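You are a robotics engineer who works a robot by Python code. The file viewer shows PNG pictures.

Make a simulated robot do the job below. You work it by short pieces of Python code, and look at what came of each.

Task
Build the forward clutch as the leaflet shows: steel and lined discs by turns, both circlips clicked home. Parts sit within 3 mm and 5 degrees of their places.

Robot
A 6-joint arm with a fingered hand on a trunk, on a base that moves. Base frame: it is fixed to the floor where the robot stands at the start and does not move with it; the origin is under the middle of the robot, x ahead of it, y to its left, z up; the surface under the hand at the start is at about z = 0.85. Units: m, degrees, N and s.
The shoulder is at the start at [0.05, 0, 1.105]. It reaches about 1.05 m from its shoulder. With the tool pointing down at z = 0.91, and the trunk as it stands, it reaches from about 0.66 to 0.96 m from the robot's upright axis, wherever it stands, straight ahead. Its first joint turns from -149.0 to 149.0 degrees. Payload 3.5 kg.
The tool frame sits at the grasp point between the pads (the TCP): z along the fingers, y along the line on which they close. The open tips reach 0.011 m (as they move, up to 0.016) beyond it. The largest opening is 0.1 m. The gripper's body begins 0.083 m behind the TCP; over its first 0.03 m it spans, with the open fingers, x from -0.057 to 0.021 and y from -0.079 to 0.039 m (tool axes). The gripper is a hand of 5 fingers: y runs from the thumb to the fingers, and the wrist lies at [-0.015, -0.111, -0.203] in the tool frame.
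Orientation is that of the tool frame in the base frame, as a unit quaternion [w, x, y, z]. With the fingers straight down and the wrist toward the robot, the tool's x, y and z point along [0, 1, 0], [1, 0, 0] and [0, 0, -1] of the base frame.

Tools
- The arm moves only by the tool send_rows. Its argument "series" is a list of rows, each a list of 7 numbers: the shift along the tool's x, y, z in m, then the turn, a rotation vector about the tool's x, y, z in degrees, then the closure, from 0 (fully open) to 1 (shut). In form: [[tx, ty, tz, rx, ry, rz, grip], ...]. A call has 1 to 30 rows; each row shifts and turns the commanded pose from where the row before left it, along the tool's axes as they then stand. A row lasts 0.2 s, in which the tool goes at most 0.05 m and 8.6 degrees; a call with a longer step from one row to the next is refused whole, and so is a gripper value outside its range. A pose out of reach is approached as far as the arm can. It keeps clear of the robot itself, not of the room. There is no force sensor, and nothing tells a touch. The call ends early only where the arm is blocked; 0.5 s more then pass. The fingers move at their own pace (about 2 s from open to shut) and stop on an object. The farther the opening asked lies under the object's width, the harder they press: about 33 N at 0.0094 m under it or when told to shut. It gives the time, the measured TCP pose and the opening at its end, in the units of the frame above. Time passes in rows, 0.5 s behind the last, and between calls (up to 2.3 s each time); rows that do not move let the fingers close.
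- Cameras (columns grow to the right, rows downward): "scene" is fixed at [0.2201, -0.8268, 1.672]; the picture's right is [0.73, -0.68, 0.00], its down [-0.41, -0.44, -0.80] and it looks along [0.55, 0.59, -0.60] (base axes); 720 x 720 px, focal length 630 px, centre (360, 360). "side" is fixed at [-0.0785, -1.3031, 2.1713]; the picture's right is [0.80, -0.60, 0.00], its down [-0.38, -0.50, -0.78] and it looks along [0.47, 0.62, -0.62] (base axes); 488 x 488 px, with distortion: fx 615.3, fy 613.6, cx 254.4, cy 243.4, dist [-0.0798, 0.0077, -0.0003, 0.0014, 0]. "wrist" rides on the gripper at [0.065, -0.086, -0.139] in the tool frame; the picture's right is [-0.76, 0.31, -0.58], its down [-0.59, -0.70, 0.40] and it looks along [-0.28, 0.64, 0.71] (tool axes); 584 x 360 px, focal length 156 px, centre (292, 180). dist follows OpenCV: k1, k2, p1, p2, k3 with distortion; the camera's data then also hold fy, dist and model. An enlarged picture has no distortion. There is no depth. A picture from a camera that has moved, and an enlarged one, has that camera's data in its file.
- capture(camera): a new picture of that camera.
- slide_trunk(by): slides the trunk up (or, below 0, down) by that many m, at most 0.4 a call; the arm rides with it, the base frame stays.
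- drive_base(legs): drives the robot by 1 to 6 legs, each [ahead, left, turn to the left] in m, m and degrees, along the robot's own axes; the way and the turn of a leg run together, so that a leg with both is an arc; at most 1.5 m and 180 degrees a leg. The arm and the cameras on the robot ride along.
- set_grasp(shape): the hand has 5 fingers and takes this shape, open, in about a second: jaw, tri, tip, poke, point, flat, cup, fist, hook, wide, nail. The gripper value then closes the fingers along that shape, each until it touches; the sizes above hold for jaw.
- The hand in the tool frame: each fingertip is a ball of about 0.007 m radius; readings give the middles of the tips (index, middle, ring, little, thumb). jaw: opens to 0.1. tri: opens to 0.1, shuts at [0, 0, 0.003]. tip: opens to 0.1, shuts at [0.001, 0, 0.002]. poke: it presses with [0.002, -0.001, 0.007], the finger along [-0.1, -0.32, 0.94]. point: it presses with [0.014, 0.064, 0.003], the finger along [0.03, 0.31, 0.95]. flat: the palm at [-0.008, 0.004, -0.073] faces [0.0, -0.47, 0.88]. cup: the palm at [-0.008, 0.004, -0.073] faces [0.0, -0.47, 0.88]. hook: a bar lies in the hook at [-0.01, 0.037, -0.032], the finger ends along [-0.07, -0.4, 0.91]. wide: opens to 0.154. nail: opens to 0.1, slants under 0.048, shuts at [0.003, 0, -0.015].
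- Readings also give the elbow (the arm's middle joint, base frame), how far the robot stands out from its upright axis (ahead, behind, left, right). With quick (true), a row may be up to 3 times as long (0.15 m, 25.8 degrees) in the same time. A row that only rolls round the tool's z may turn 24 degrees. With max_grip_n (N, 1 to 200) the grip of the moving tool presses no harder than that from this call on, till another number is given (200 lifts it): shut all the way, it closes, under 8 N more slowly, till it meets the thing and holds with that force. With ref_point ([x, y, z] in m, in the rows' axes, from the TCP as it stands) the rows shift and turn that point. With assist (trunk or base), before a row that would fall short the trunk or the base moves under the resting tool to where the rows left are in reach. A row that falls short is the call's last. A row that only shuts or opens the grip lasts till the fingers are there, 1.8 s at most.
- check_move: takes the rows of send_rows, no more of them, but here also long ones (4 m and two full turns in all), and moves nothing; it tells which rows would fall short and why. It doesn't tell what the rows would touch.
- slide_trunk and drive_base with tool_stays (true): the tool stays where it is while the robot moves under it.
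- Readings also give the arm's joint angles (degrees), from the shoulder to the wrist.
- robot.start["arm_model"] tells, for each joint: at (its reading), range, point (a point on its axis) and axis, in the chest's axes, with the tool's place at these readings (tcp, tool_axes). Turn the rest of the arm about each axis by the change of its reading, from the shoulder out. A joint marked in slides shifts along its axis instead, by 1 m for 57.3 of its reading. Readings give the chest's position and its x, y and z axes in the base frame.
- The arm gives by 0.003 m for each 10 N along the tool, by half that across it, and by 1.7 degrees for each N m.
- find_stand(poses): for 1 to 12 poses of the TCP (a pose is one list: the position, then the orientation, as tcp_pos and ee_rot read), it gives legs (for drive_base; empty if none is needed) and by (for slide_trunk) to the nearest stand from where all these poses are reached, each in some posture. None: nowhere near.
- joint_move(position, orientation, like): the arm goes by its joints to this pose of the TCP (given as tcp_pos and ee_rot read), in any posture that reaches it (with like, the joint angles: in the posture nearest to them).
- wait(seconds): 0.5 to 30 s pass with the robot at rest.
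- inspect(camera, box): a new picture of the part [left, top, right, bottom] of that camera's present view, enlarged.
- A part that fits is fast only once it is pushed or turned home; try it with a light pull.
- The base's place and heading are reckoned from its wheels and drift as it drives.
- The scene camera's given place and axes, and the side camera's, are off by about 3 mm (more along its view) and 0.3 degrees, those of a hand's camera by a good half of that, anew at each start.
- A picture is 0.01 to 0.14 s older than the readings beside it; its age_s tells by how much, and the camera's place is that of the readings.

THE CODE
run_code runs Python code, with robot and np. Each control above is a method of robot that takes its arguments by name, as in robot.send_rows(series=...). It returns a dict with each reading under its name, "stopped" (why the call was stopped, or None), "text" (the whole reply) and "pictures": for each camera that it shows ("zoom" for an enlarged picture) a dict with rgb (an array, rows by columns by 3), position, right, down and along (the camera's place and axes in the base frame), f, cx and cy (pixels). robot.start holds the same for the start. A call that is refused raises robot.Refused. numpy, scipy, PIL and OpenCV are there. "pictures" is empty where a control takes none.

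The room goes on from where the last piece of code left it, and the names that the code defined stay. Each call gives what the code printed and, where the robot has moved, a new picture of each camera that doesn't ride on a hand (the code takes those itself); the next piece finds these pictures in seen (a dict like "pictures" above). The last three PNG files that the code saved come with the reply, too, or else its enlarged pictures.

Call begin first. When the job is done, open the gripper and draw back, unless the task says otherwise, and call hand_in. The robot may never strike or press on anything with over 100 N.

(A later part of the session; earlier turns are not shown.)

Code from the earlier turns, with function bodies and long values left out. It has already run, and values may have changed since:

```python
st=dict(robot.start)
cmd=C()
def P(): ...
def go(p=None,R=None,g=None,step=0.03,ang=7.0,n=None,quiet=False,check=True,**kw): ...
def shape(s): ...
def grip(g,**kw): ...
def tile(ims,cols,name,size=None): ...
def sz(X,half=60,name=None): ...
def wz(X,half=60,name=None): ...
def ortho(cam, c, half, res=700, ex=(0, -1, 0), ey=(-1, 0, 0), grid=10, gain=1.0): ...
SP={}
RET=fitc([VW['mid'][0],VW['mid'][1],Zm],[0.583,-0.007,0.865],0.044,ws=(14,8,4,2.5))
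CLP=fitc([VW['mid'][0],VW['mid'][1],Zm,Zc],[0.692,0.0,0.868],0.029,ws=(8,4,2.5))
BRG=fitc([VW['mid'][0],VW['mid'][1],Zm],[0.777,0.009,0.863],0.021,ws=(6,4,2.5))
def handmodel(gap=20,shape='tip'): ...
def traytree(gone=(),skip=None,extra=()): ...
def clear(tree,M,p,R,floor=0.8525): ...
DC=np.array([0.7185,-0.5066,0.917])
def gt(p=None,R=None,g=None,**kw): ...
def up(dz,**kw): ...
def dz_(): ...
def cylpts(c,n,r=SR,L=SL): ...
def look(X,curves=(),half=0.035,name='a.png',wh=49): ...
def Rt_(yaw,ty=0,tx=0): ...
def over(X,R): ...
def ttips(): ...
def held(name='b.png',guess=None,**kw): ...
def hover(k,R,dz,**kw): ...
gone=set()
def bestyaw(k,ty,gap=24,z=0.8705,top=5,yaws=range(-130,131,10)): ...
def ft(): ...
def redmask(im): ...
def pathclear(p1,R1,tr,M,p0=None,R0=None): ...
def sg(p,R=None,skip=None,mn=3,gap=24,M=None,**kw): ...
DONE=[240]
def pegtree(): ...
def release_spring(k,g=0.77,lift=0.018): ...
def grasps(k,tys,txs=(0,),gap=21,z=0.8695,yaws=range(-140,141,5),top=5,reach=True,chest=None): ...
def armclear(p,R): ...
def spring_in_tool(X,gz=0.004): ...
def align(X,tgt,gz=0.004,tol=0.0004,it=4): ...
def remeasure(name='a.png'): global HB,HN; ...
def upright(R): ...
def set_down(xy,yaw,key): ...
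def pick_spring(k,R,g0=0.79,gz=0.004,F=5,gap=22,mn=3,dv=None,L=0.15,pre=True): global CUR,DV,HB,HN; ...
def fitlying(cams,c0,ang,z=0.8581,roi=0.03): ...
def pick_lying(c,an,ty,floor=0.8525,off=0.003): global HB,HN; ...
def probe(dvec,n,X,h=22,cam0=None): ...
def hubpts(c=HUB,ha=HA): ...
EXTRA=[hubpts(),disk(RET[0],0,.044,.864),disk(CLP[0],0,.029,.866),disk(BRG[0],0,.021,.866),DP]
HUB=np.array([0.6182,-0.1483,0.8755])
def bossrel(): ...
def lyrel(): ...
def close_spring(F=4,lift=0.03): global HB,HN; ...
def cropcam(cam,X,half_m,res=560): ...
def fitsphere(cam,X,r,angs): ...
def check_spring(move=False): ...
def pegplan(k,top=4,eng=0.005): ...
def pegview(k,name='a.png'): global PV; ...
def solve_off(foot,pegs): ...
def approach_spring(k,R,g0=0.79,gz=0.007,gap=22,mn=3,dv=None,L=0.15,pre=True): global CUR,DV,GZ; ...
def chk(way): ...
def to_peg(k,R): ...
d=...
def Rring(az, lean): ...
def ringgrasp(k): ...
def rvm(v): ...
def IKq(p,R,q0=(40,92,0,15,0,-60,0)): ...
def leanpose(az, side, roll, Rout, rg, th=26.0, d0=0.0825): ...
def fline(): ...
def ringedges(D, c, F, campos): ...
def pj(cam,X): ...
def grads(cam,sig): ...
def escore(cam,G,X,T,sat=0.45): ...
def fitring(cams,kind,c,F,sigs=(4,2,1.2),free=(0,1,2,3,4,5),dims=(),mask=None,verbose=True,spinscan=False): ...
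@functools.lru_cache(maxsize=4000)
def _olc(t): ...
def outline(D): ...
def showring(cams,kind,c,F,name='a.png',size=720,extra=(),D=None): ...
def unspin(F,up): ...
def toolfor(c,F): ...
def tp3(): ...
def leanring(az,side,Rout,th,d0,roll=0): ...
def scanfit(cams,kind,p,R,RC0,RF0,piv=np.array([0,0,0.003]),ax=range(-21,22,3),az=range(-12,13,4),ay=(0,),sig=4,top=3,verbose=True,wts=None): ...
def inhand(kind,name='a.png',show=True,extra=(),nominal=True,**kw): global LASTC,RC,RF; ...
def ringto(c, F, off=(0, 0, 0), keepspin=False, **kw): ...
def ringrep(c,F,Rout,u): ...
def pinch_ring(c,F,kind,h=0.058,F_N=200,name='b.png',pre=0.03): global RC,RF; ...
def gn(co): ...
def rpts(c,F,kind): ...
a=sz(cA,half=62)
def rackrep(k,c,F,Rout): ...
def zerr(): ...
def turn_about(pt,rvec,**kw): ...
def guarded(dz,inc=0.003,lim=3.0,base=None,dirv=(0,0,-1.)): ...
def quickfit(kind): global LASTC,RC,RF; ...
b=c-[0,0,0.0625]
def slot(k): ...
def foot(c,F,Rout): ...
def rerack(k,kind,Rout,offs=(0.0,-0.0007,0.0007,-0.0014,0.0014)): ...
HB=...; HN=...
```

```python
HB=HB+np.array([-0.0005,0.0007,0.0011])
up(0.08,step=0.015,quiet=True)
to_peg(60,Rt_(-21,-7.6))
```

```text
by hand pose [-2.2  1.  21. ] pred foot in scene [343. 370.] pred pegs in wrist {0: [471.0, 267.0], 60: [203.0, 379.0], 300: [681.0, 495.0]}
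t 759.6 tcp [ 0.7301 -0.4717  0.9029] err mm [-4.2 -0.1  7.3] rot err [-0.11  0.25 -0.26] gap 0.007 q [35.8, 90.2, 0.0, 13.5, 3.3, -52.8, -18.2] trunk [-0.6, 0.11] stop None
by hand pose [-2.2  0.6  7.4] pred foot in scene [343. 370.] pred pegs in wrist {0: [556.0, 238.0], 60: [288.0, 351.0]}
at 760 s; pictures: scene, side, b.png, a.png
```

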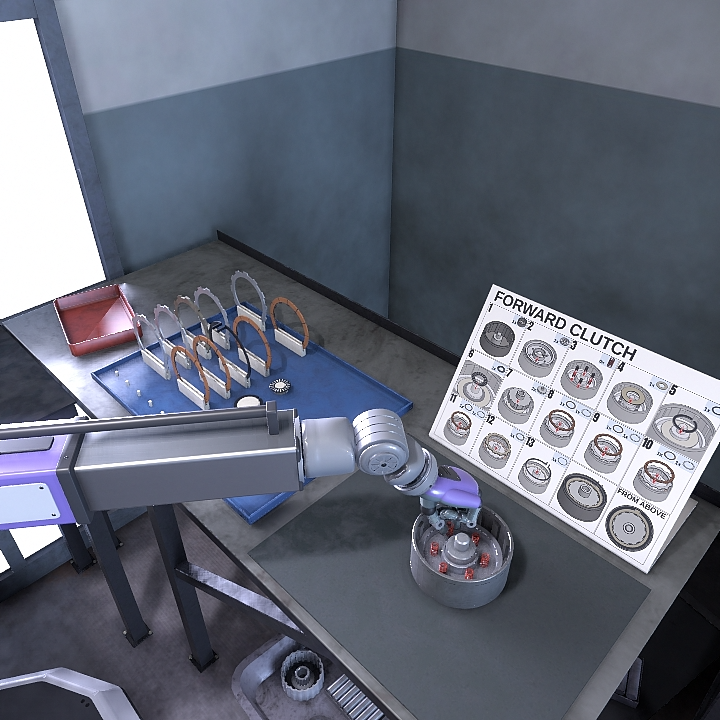

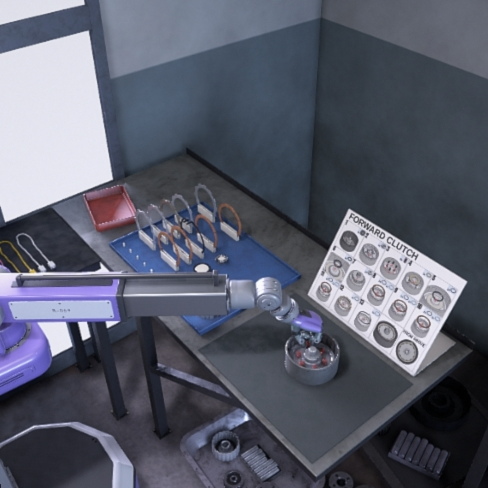

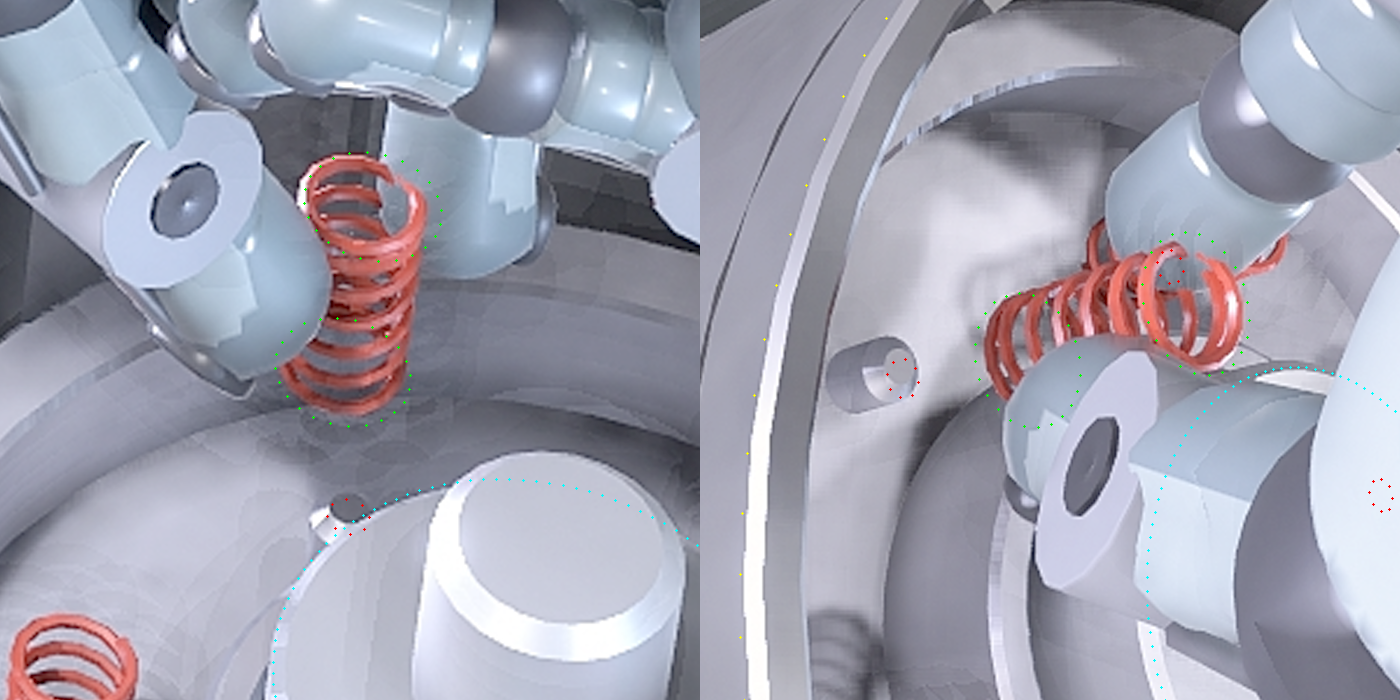

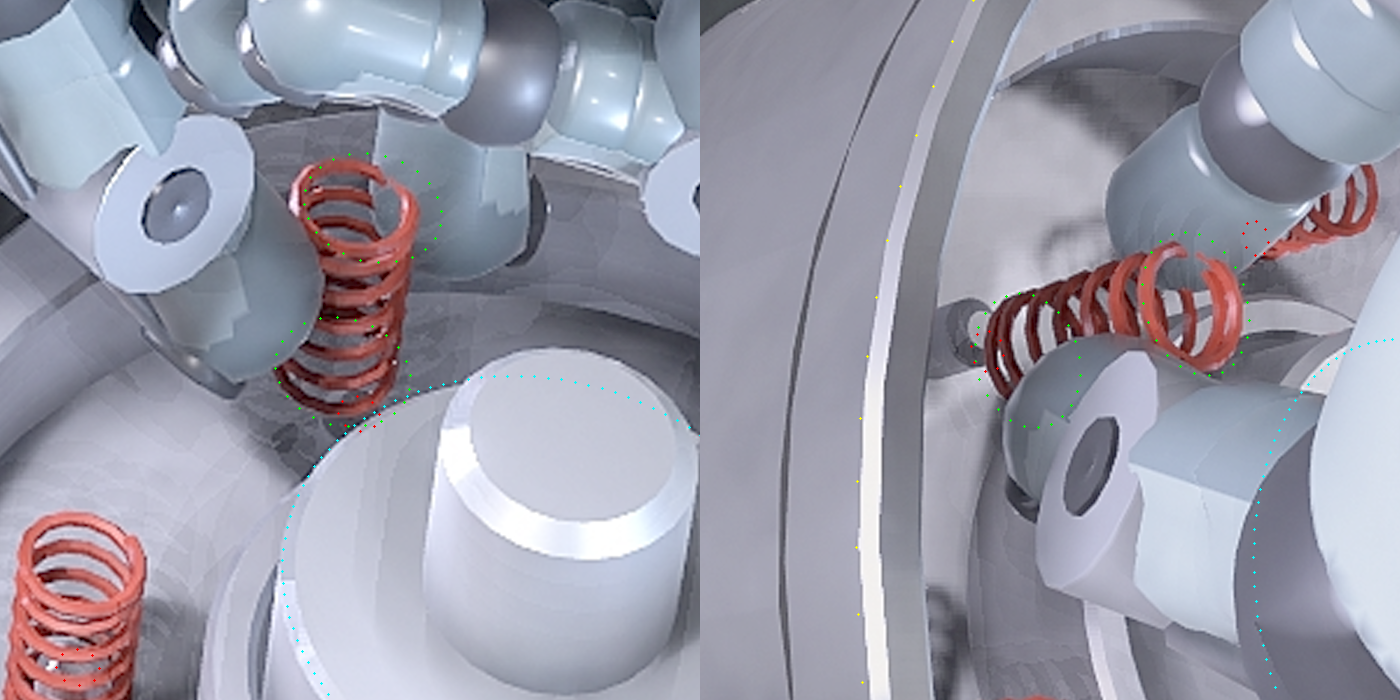

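```python
e=solve_off((336,373),{60:(279,336)})
go(cmd.p+np.array([-e[0],-e[1],-(e[2]-0.002)]),step=0.0015)
pegview(60)
```

```text
hand off [-1.5 -0.3  1.1] foot-peg [-3.7  0.3  8.5] res [-0.   0.   0.   0.1 -0.2 -0.   0.2]
t 761.0 tcp [ 0.7349 -0.4727  0.8957] err mm [-3.1 -0.7  6.6] rot err [-0.11  0.25 -0.26] gap 0.007 q [35.7, 89.6, 0.0, 13.8, 3.3, -52.2, -18.1] trunk [-0.6, 0.11] stop None
by hand pose [ 2.  -0.   0.5] pred foot in scene [343. 370.] pred pegs in wrist {0: [597.0, 263.0], 60: [325.0, 383.0]}
at 761 s; pictures: scene, side, a.png
```

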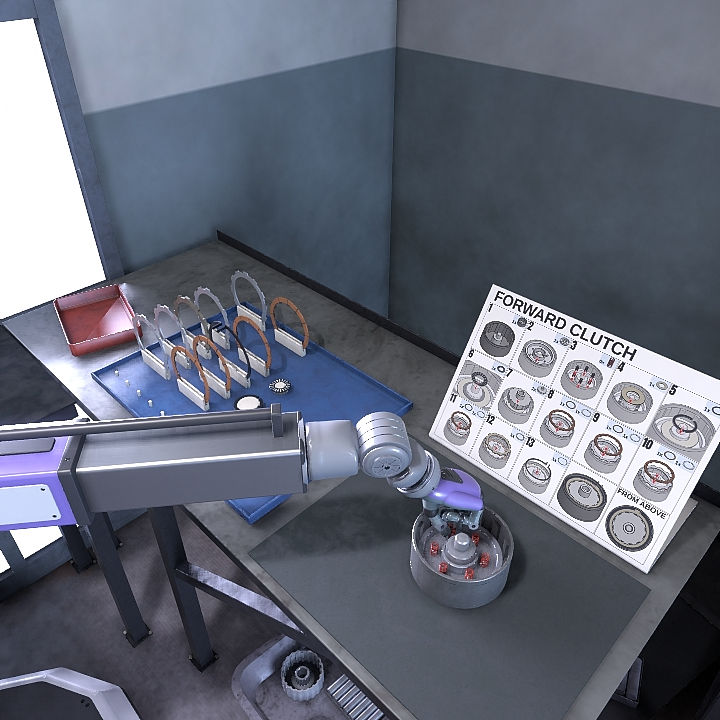

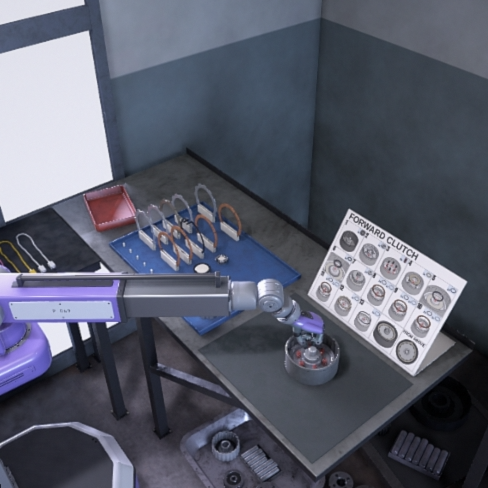

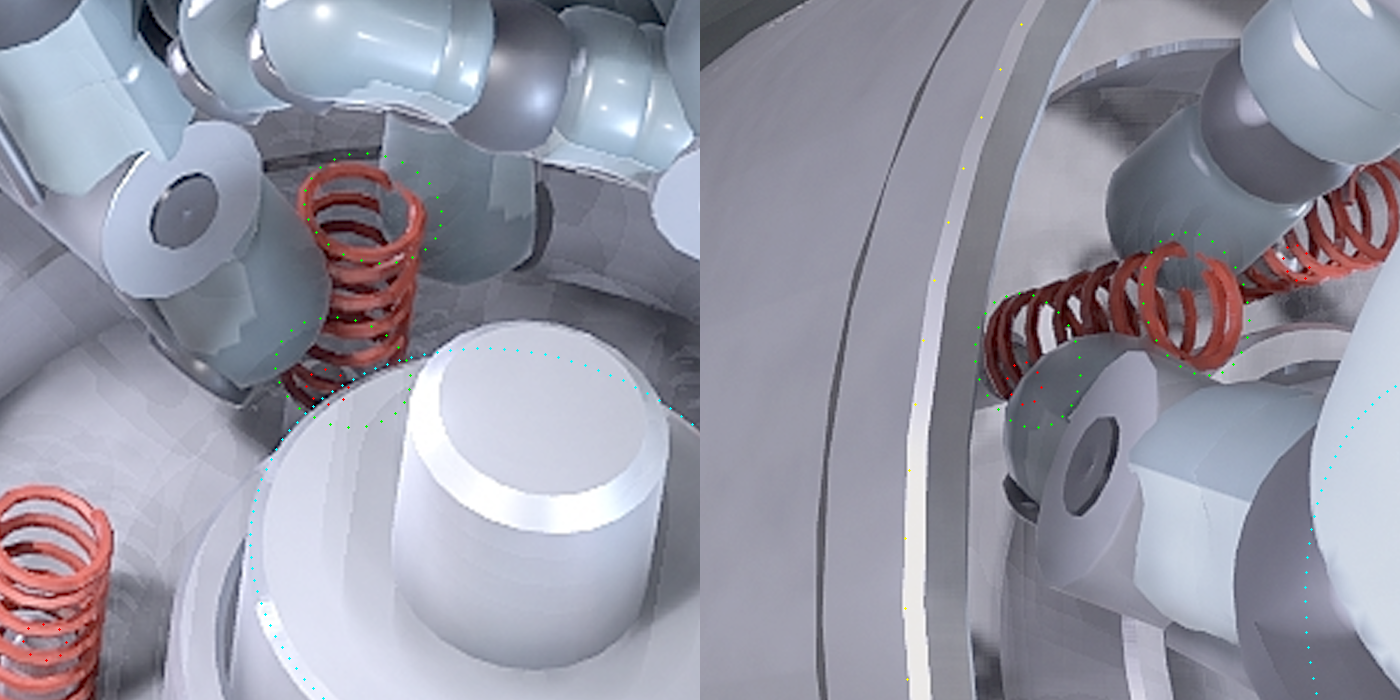

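```python
e=solve_off((343,378),{60:(318,380)})
go(cmd.p+np.array([-e[0],-e[1],0])*0.9+[0,0,0.0005],n=2)
pegview(60)
```

```text
hand off [-0.4 -0.5  0.1] foot-peg [ 1.7 -0.6  0.6] res [ 0.2 -0.2  0.1 -0.2 -0.1 -0.1  0. ]
t 761.6 tcp [ 0.7335 -0.4726  0.8968] err mm [-3.  -1.1  7.2] rot err [-0.11  0.25 -0.26] gap 0.007 q [35.7, 89.7, 0.0, 13.7, 3.3, -52.3, -18.2] trunk [-0.6, 0.11] stop None
by hand pose [0.6 0.3 1.3] pred foot in scene [343. 370.] pred pegs in wrist {0: [594.0, 251.0], 60: [323.0, 369.0]}
at 762 s; pictures: scene, side, a.png
```

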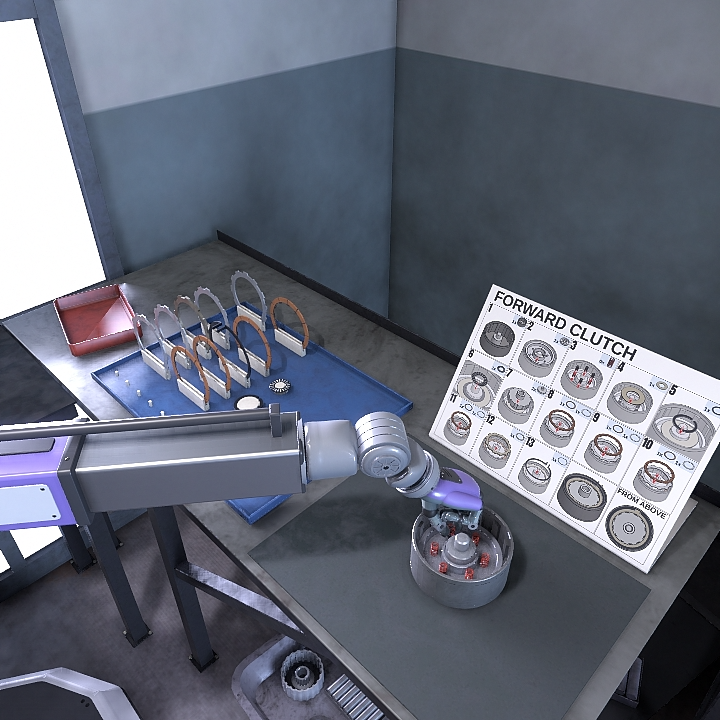

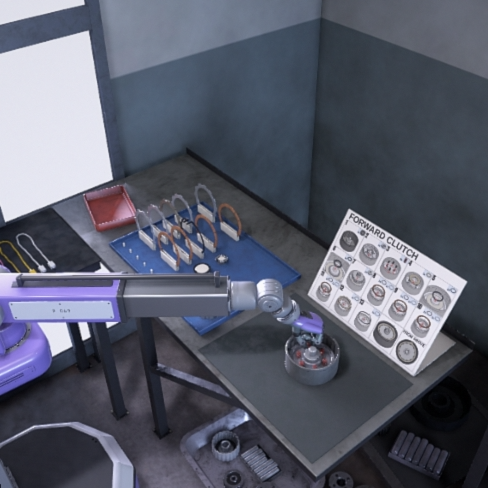

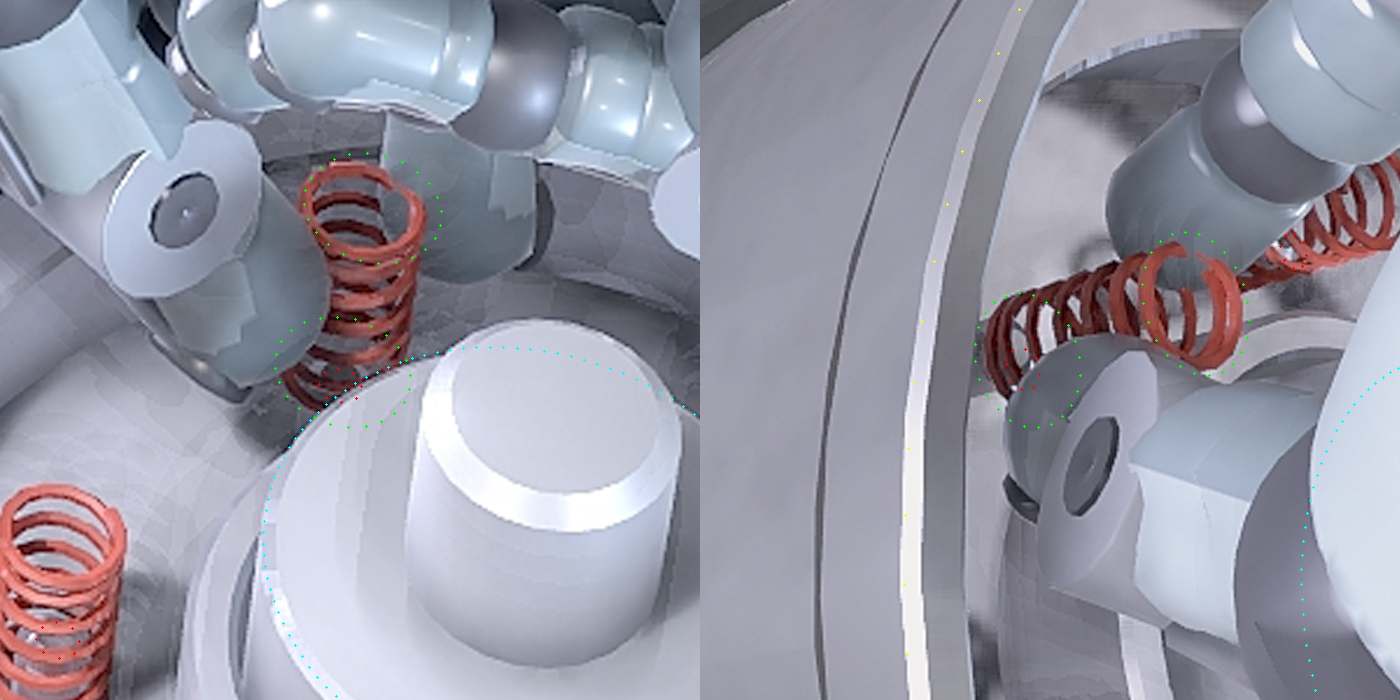

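```python
up(-0.004,step=0.0012)
pegview(60,'b.png')
up(-0.003,step=0.0012)
pegview(60)
```

```text
t 762.7 tcp [ 0.7332 -0.4707  0.8926] err mm [-3.3  0.8  7. ] rot err [-0.11  0.25 -0.26] gap 0.0071 q [35.7, 89.3, 0.0, 13.6, 3.3, -51.9, -18.2] trunk [-0.6, 0.11] stop None
by hand pose [ 0.4  1.2 -2.8] pred foot in scene [343. 370.] pred pegs in wrist {0: [630.0, 243.0], 60: [361.0, 362.0]}
t 763.5 tcp [ 0.7326 -0.4718  0.8888] err mm [-3.9 -0.3  6.2] rot err [-0.11  0.25 -0.26] gap 0.0071 q [35.8, 89.1, 0.0, 13.7, 3.3, -51.6, -18.2] trunk [-0.6, 0.11] stop None
by hand pose [ 0.1  0.7 -6.2] pred foot in scene [343. 370.] pred pegs in wrist {0: [651.0, 231.0], 60: [382.0, 350.0]}
at 764 s; pictures: scene, side, b.png, a.png
```

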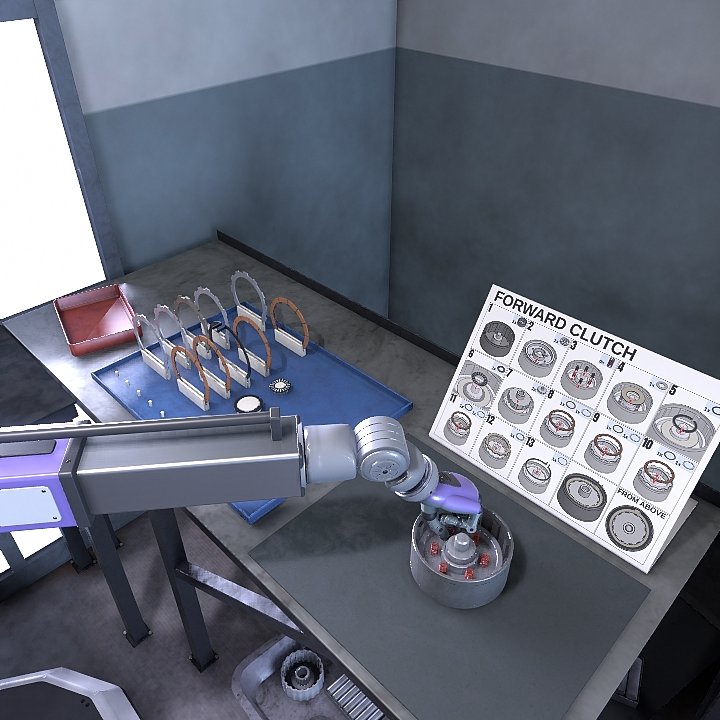

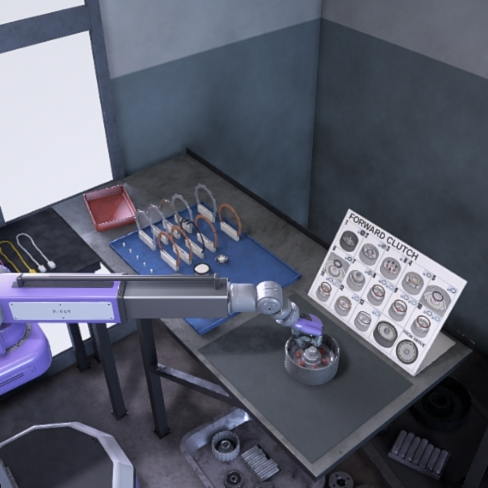

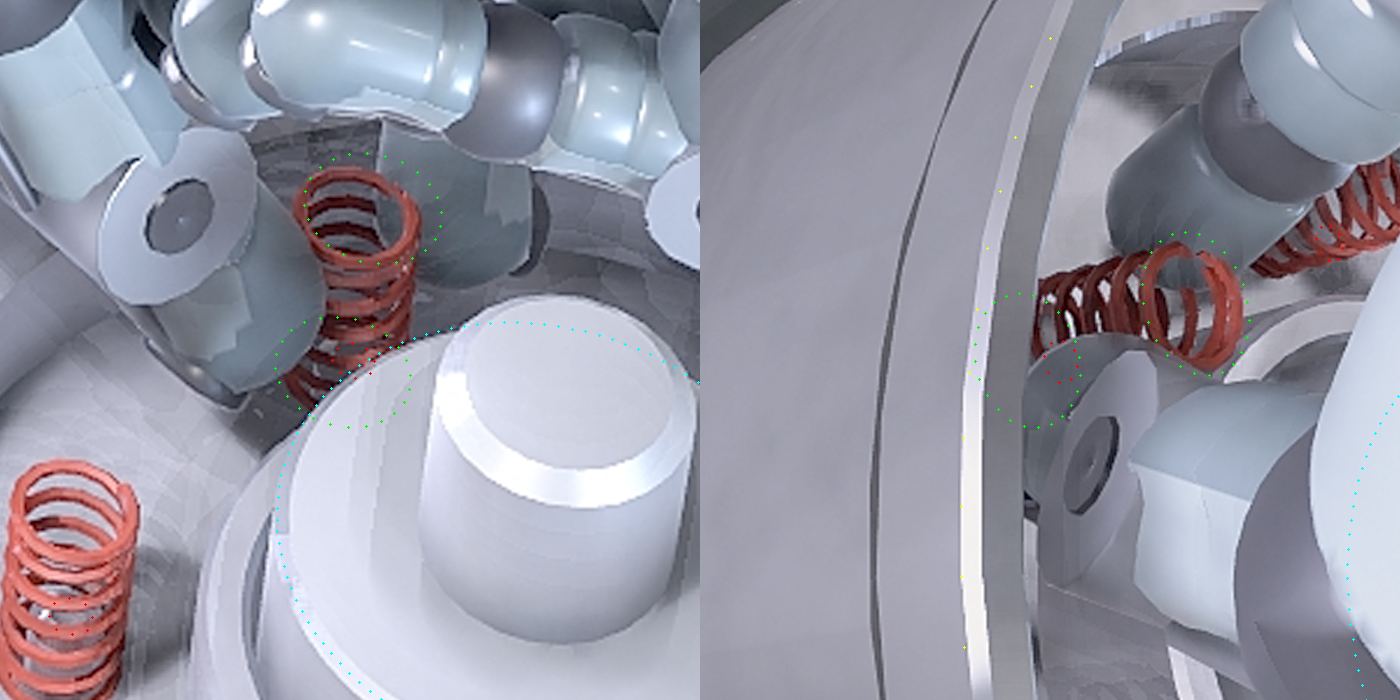

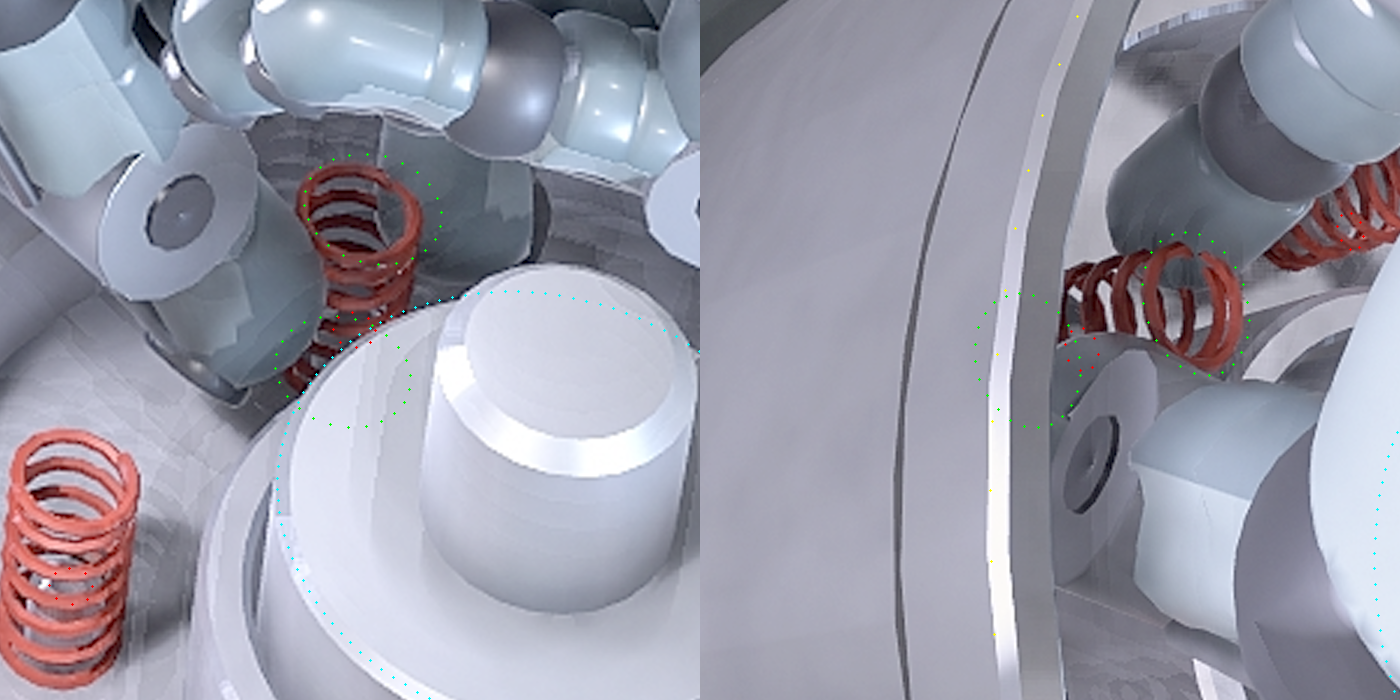

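```python
release_spring(60)
```

```text
[[1.1, 16.3, 2.9], [0.8, -15.1, 2.7]]
[[0.4, 17.4, 2.9], [1.0, -19.6, 2.1]]
at 768 s; pictures: scene, side, b.png
```

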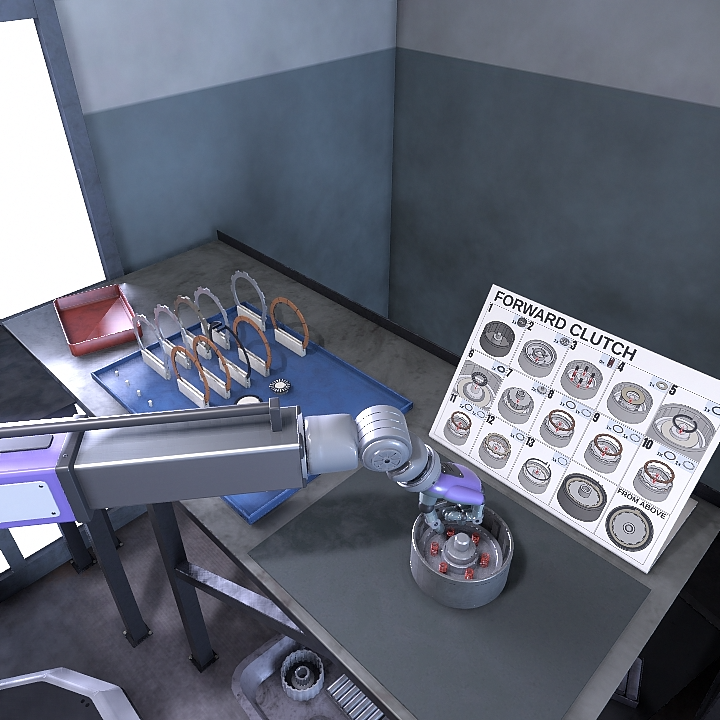

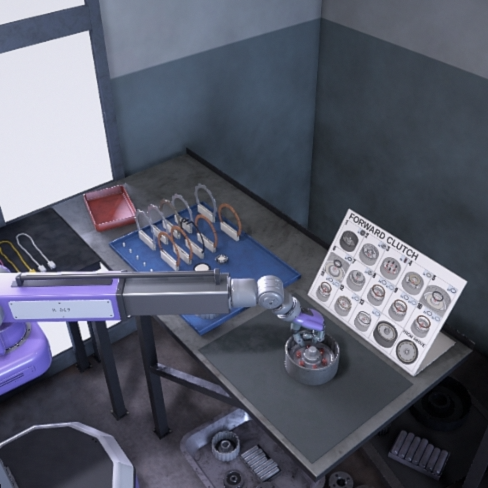

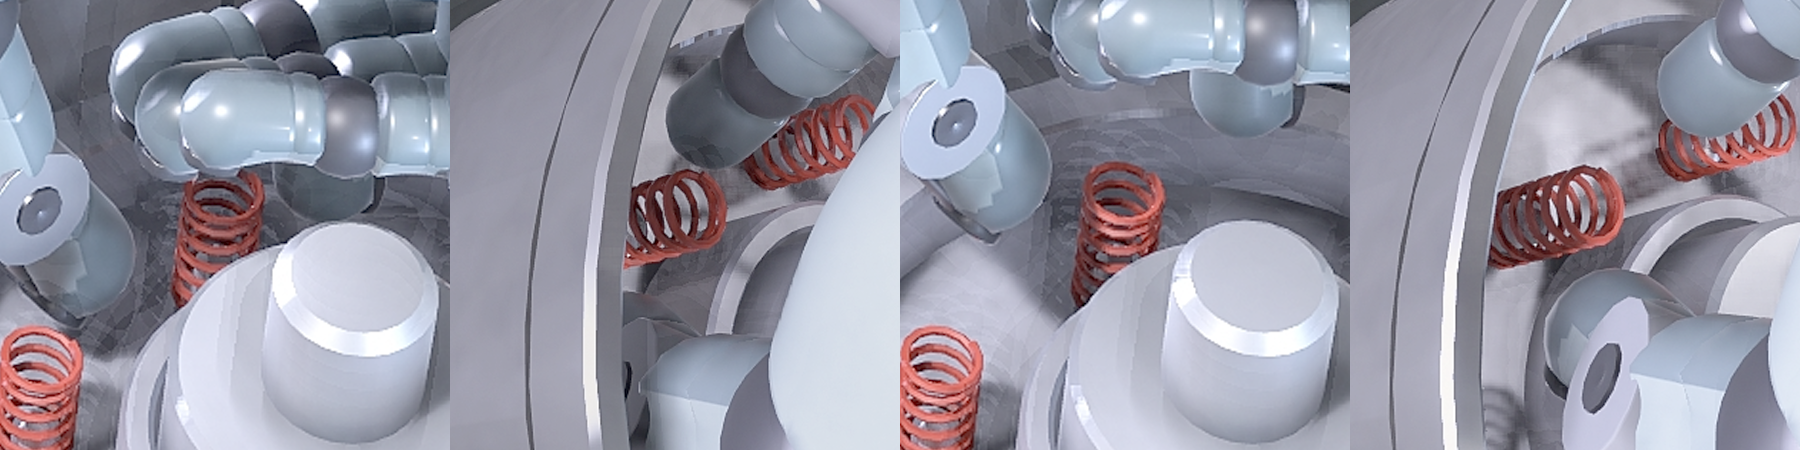

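```python
up(0.03,step=0.006,quiet=True); up(0.04,quiet=True)
DONE.append(60); SP.pop(4)
def camover(X,z,R): 
    return np.array([X[0],X[1],z])-R@np.array([0.065,-0.086,-0.139])
R=Rt_(-60,0); p=camover(DC,1.10,R); print(p,IKq(p,R))
R=Rt_(-37,15,-15); p=camover(DC,1.08,R); print(p,IKq(p,R))
R=Rt_(-100,0,0); p=camover(DC,1.10,R); print(p,IKq(p,R))
R=Rt_(-37,25,-25); p=camover(DC,1.08,R); print(p,IKq(p,R))
R=Rt_(-37,-20,-25); p=camover(DC,1.08,R); print(p,IKq(p,R))
```

```text
[ 0.7052 -0.6136  0.961 ] [ 41.7  94.4   0.   17.5 -12.8 -59.4  21.4]
[ 0.7999 -0.6015  0.9563] [ 43.7  90.7   0.   18.7  26.3 -41.8 -15.3]
[ 0.6396 -0.58    0.961 ] [ 38.   94.6   0.   15.8 -33.1 -77.3  64.4]
[ 0.8324 -0.5927  0.9773] [ 44.1  89.2   0.   18.9  48.5 -35.9 -30.2]
[ 0.752  -0.6678  1.0181] [ 40.9  93.3   0.   17.1 -24.3 -31.4   6.9]
at 770 s; pictures: scene, side
```

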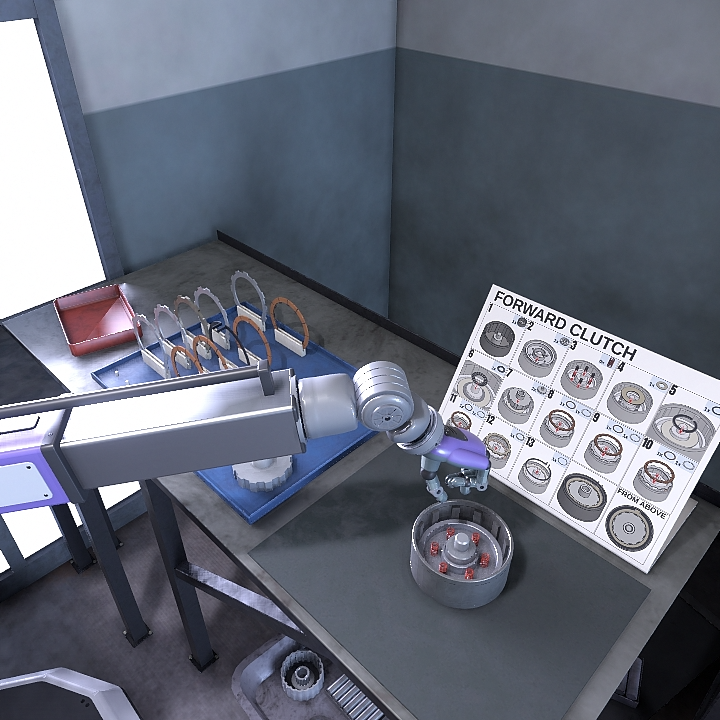

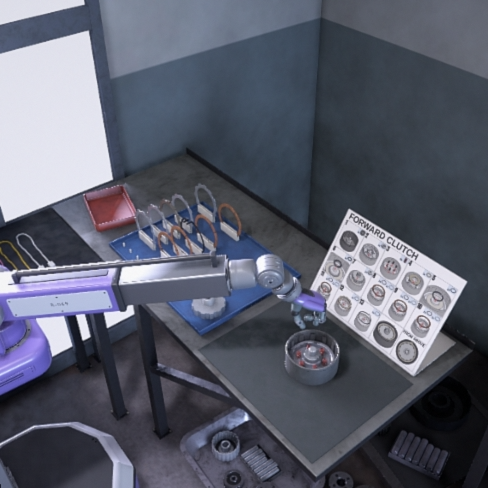

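```python
RTOP=Rt_(-70,0); PTOP=camover(DC,1.10,RTOP)
gt(PTOP,RTOP)
w=wz(np.array([DC[0],DC[1],0.89]),85)
o=ortho(w,np.array([DC[0],DC[1],0.876]),0.08,res=900)
print(type(o))
s=dz_()
tile([o,s['rgb']],2,'a.png',size=900)
```

```text
t 771.9 tcp [ 0.6828 -0.6086  0.9665] err mm [-3.9  0.3  6.8] rot err [-0.07 -0.25 -0.3 ] gap 0.0227 q [41.2, 94.8, 0.0, 16.8, -19.3, -62.6, 33.1] trunk [-0.6, 0.11] stop None
<class 'numpy.ndarray'>
at 772 s; pictures: scene, side, a.png
```

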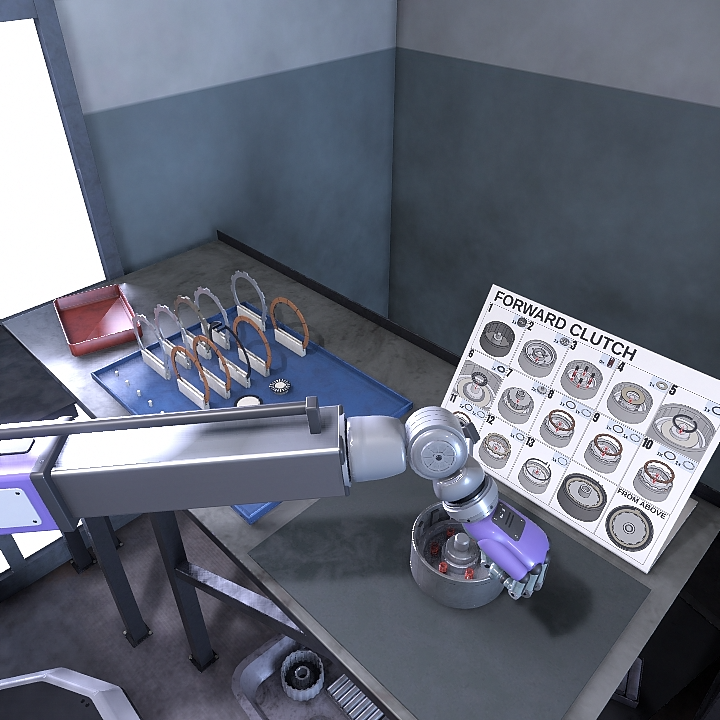

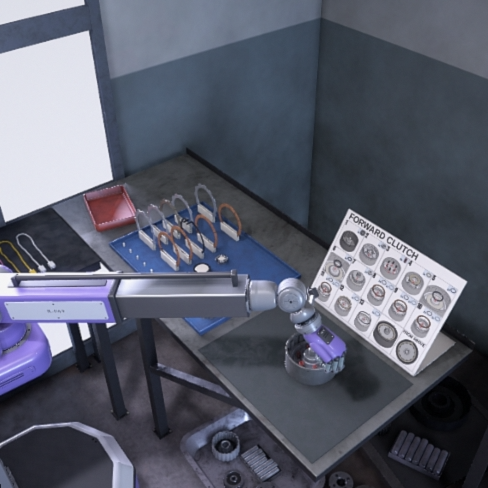

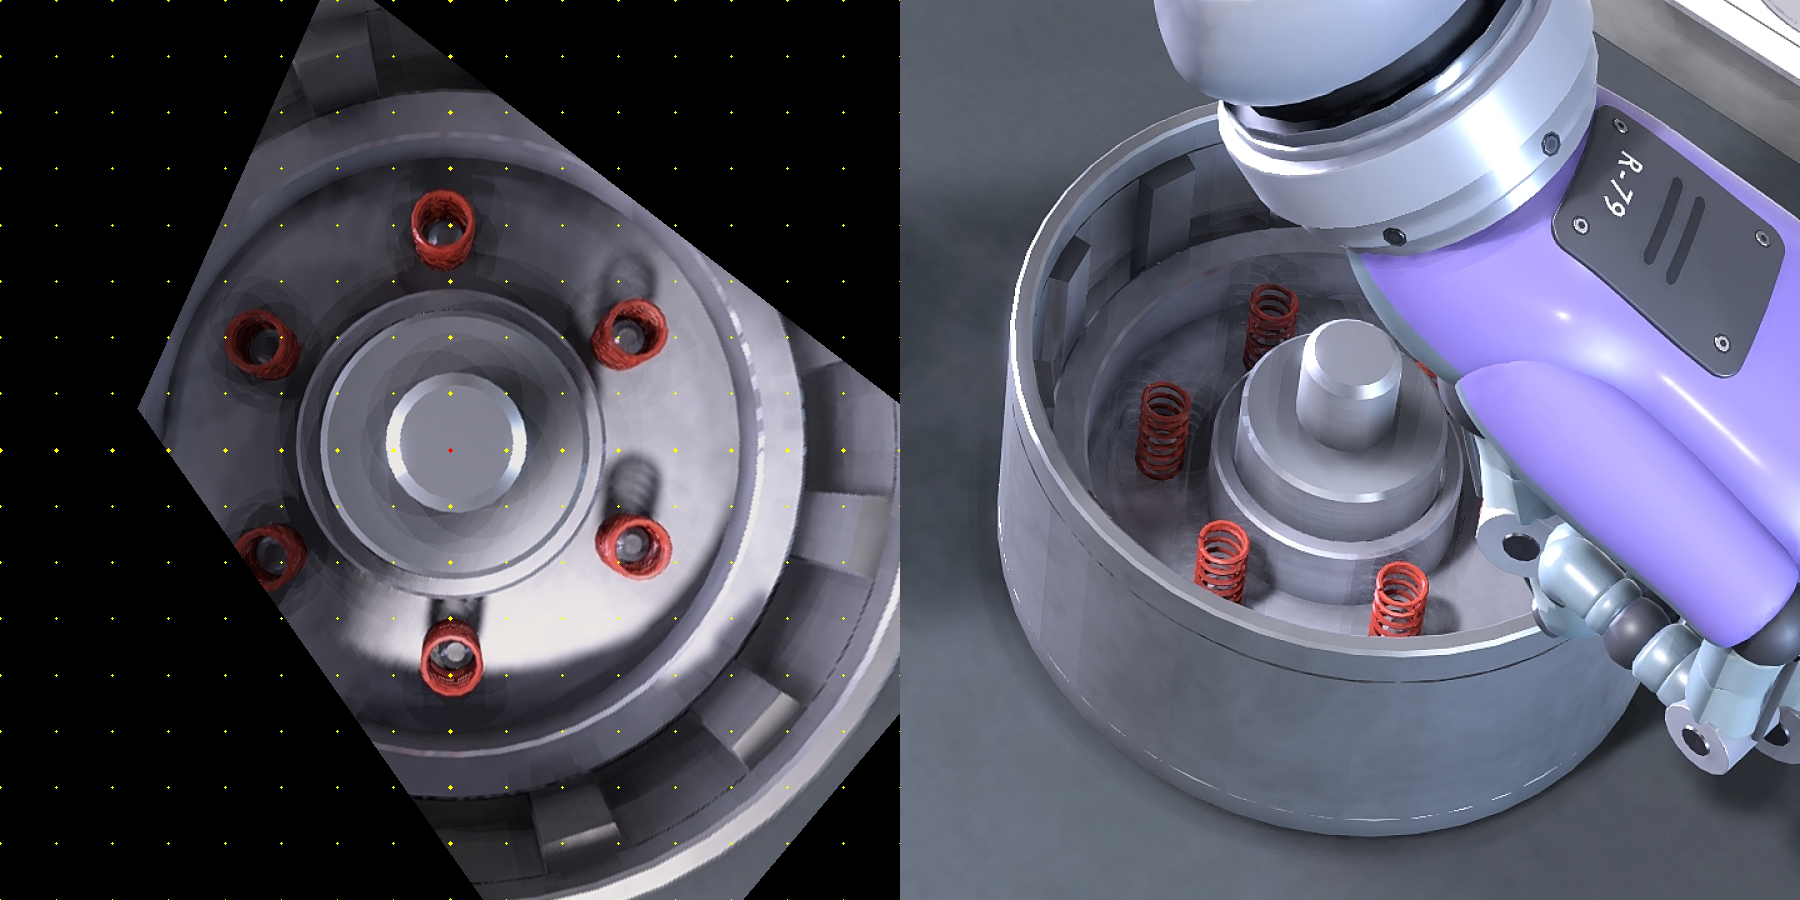

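```python
go(np.array([0.68,-0.45,1.0]),RTOP,quiet=True)
go(np.array([0.64,-0.12,0.99]),RTOP,quiet=True)
shape('tri'); grip(0.0,max_grip_n=200)
print(np.round(np.array(st['fingertips'])*1000,1).tolist())
print(RET,CLP,BRG,HUB)
for yaw in (-100,-90,-70,-55,55,70,90):
    print(yaw,IKq(RET+[0,0,0.005],Rt_(yaw,0),(0,92,0,8,0,-60,-yaw)),IKq(np.array([DC[0],DC[1],0.90]),Rt_(yaw,0),(40,92,0,15,0,-60,-yaw-37)))
a=sz(RET,half=32); b=sz(CLP,half=22); c_=sz(BRG,half=18); d=sz(P(),half=70)
tile([a['rgb'],b['rgb'],c_['rgb'],d['rgb']],2,'a.png',size=720)
```

```text
[[9.5, 55.6, 0.7], [-8.7, 55.8, 3.6], [-23.8, -16.7, -41.1], [-33.5, -15.8, -49.0], [0.1, -58.1, 3.0]]
(array([0.5894, 0.0011, 0.8623]), np.float64(0.04357611328023944), array([0., 0., 1.])) (array([0.6955, 0.0058, 0.8614]), np.float64(0.029546615278492366), array([0., 0., 1.])) (array([0.7752, 0.0073, 0.8643]), np.float64(0.020017023962579625), array([0., 0., 1.])) [ 0.6182 -0.1483  0.8755]
Traceback (most recent call last):
  File "code176", line 7, in <module>
    print(yaw,IKq(RET+[0,0,0.005],Rt_(yaw,0),(0,92,0,8,0,-60,-yaw)),IKq(np.array([DC[0],DC[1],0.90]),Rt_(yaw,0),(40,92,0,15,0,-60,-yaw-37)))
                  ~~~^~~~~~~~~~~~
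TypeError: can only concatenate tuple (not "list") to tuple
at 778 s; pictures: scene, side
```

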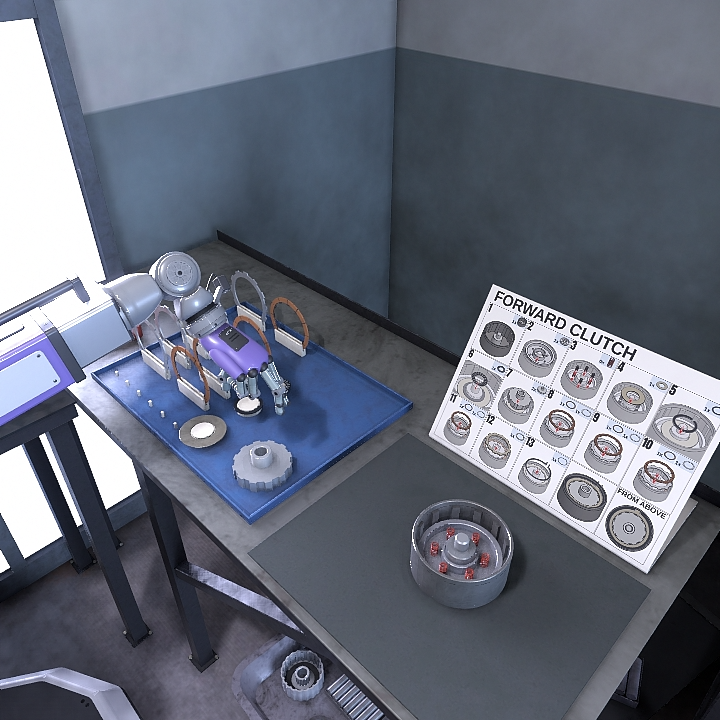

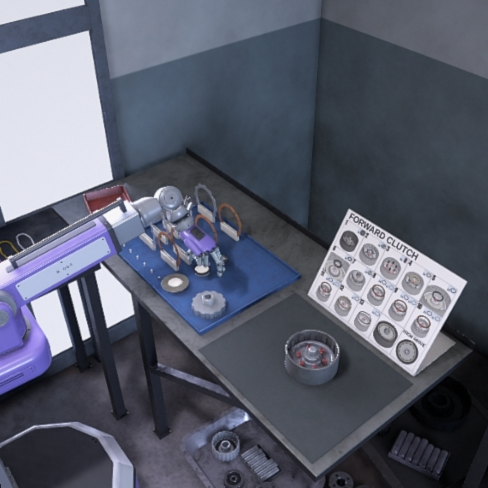

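```python
cR=RET[0].copy(); cC=CLP[0].copy(); cBr=BRG[0].copy()
print(len(EXTRA),[ (e.shape,e.mean(0).round(3)) for e in EXTRA])
M100=handmodel(100,'tri'); print((M100[np.argsort(-np.abs(M100[:,1])*(M100[:,2]>-0.06))[:6]]*1000).round())
EX=[e for e in EXTRA if np.linalg.norm(e.mean(0)[:2]-cR[:2])>0.02]
tr=traytree(gone,None,EX)
for yaw in (-120,-110,-100,-90,-80,-70,-60,55,70,80,90,100,110):
    R=Rt_(yaw,0); p=cR+[0,0,0.004]
    print(yaw,round(min(clear(tr,M100,p+[0,0,z],R,floor=0.8) for z in(0,0.02,0.05))*1000,1),IKq(p,R,(0,92,0,8,0,-60,-yaw)),IKq(np.array([DC[0],DC[1],0.90]),R,(40,92,0,15,0,-60,-yaw-37)))
a=sz(cR,half=32); b=wz(cC,49); c_=sz(cBr,half=18); d=sz(P(),half=60)
tile([a['rgb'],b['rgb'],c_['rgb'],d['rgb']],2,'a.png',size=720)
```

```text
5 [((4331, 3), array([ 0.618, -0.148,  0.87 ])), ((828, 3), array([0.59 , 0.001, 0.864])), ((376, 3), array([0.696, 0.006, 0.866])), ((226, 3), array([0.775, 0.007, 0.866])), ((9775, 3), array([ 0.719, -0.507,  0.889]))]
[[-43.  59. -12.   6.]
 [-11.  58. -30.   9.]
 [-11.  58. -30.   9.]
 [-11.  58. -24.   8.]
 [  6.  57.   4.   7.]
 [-11.  57. -19.   8.]]
-120 0.0 [ -10.3   86.6    0.     6.4  -29.3 -109.9  125.9] [ 29.5  89.9   0.   19.3 -37.1 -90.2  90.5]
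-110 8.7 [ -11.2   86.5    0.     5.4  -32.3 -105.2  117.8] [ 29.8  89.9   0.   18.2 -36.7 -84.   82.2]
-100 15.8 [-11.8  86.3   0.    4.4 -34.6 -99.9 109.8] [ 30.4  89.9   0.   17.2 -35.3 -77.8  73.6]
-90 18.6 [-12.1  86.2   0.    3.3 -36.2 -94.2 102. ] [ 31.2  89.9   0.   16.2 -32.9 -71.8  64.3]
-80 11.1 [-12.1  86.1   0.    2.2 -37.1 -88.1  94.1] [ 32.2  89.9   0.   15.4 -29.3 -66.   54.2]
-70 11.3 [-11.7  85.9   0.    1.1 -37.1 -81.8  85.8] [ 33.4  89.9   0.   14.8 -24.3 -61.   43. ]
-60 20.2 [-10.9  85.8   0.    0.  -36.1 -75.2  77.1] [ 34.8  89.9   0.   14.4 -17.9 -56.9  30.5]
55 -7.5 [ 11.4  86.    0.    1.1  35.2 -72.7 -73.2] [ 44.5  89.9   0.   22.   36.6 -95.6 -97.7]
70 -7.6 [ 11.8  86.2   0.    2.7  36.9 -82.  -85.8] [  43.7   89.9    0.    23.6   34.5 -103.9 -109.4]
80 -5.8 [ 11.7  86.3   0.    3.8  36.9 -88.  -93.6] [  43.    89.9    0.    24.5   32.2 -109.  -117.4]
90 -6.3 [  11.2   86.4    0.     4.9   36.2  -93.8 -101.1] [  42.1   89.9    0.    25.3   29.1 -113.7 -125.9]
100 -7.6 [  10.4   86.5    0.     5.9   34.8  -99.3 -108.6] [  41.1   89.9    0.    25.9   25.2 -117.8 -134.8]
110 -4.0 [   9.4   86.6    0.     6.9   32.7 -104.3 -116.1] [  40.    89.9    0.    26.4   20.6 -121.3 -144.2]
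at 778 s; pictures: a.png
```

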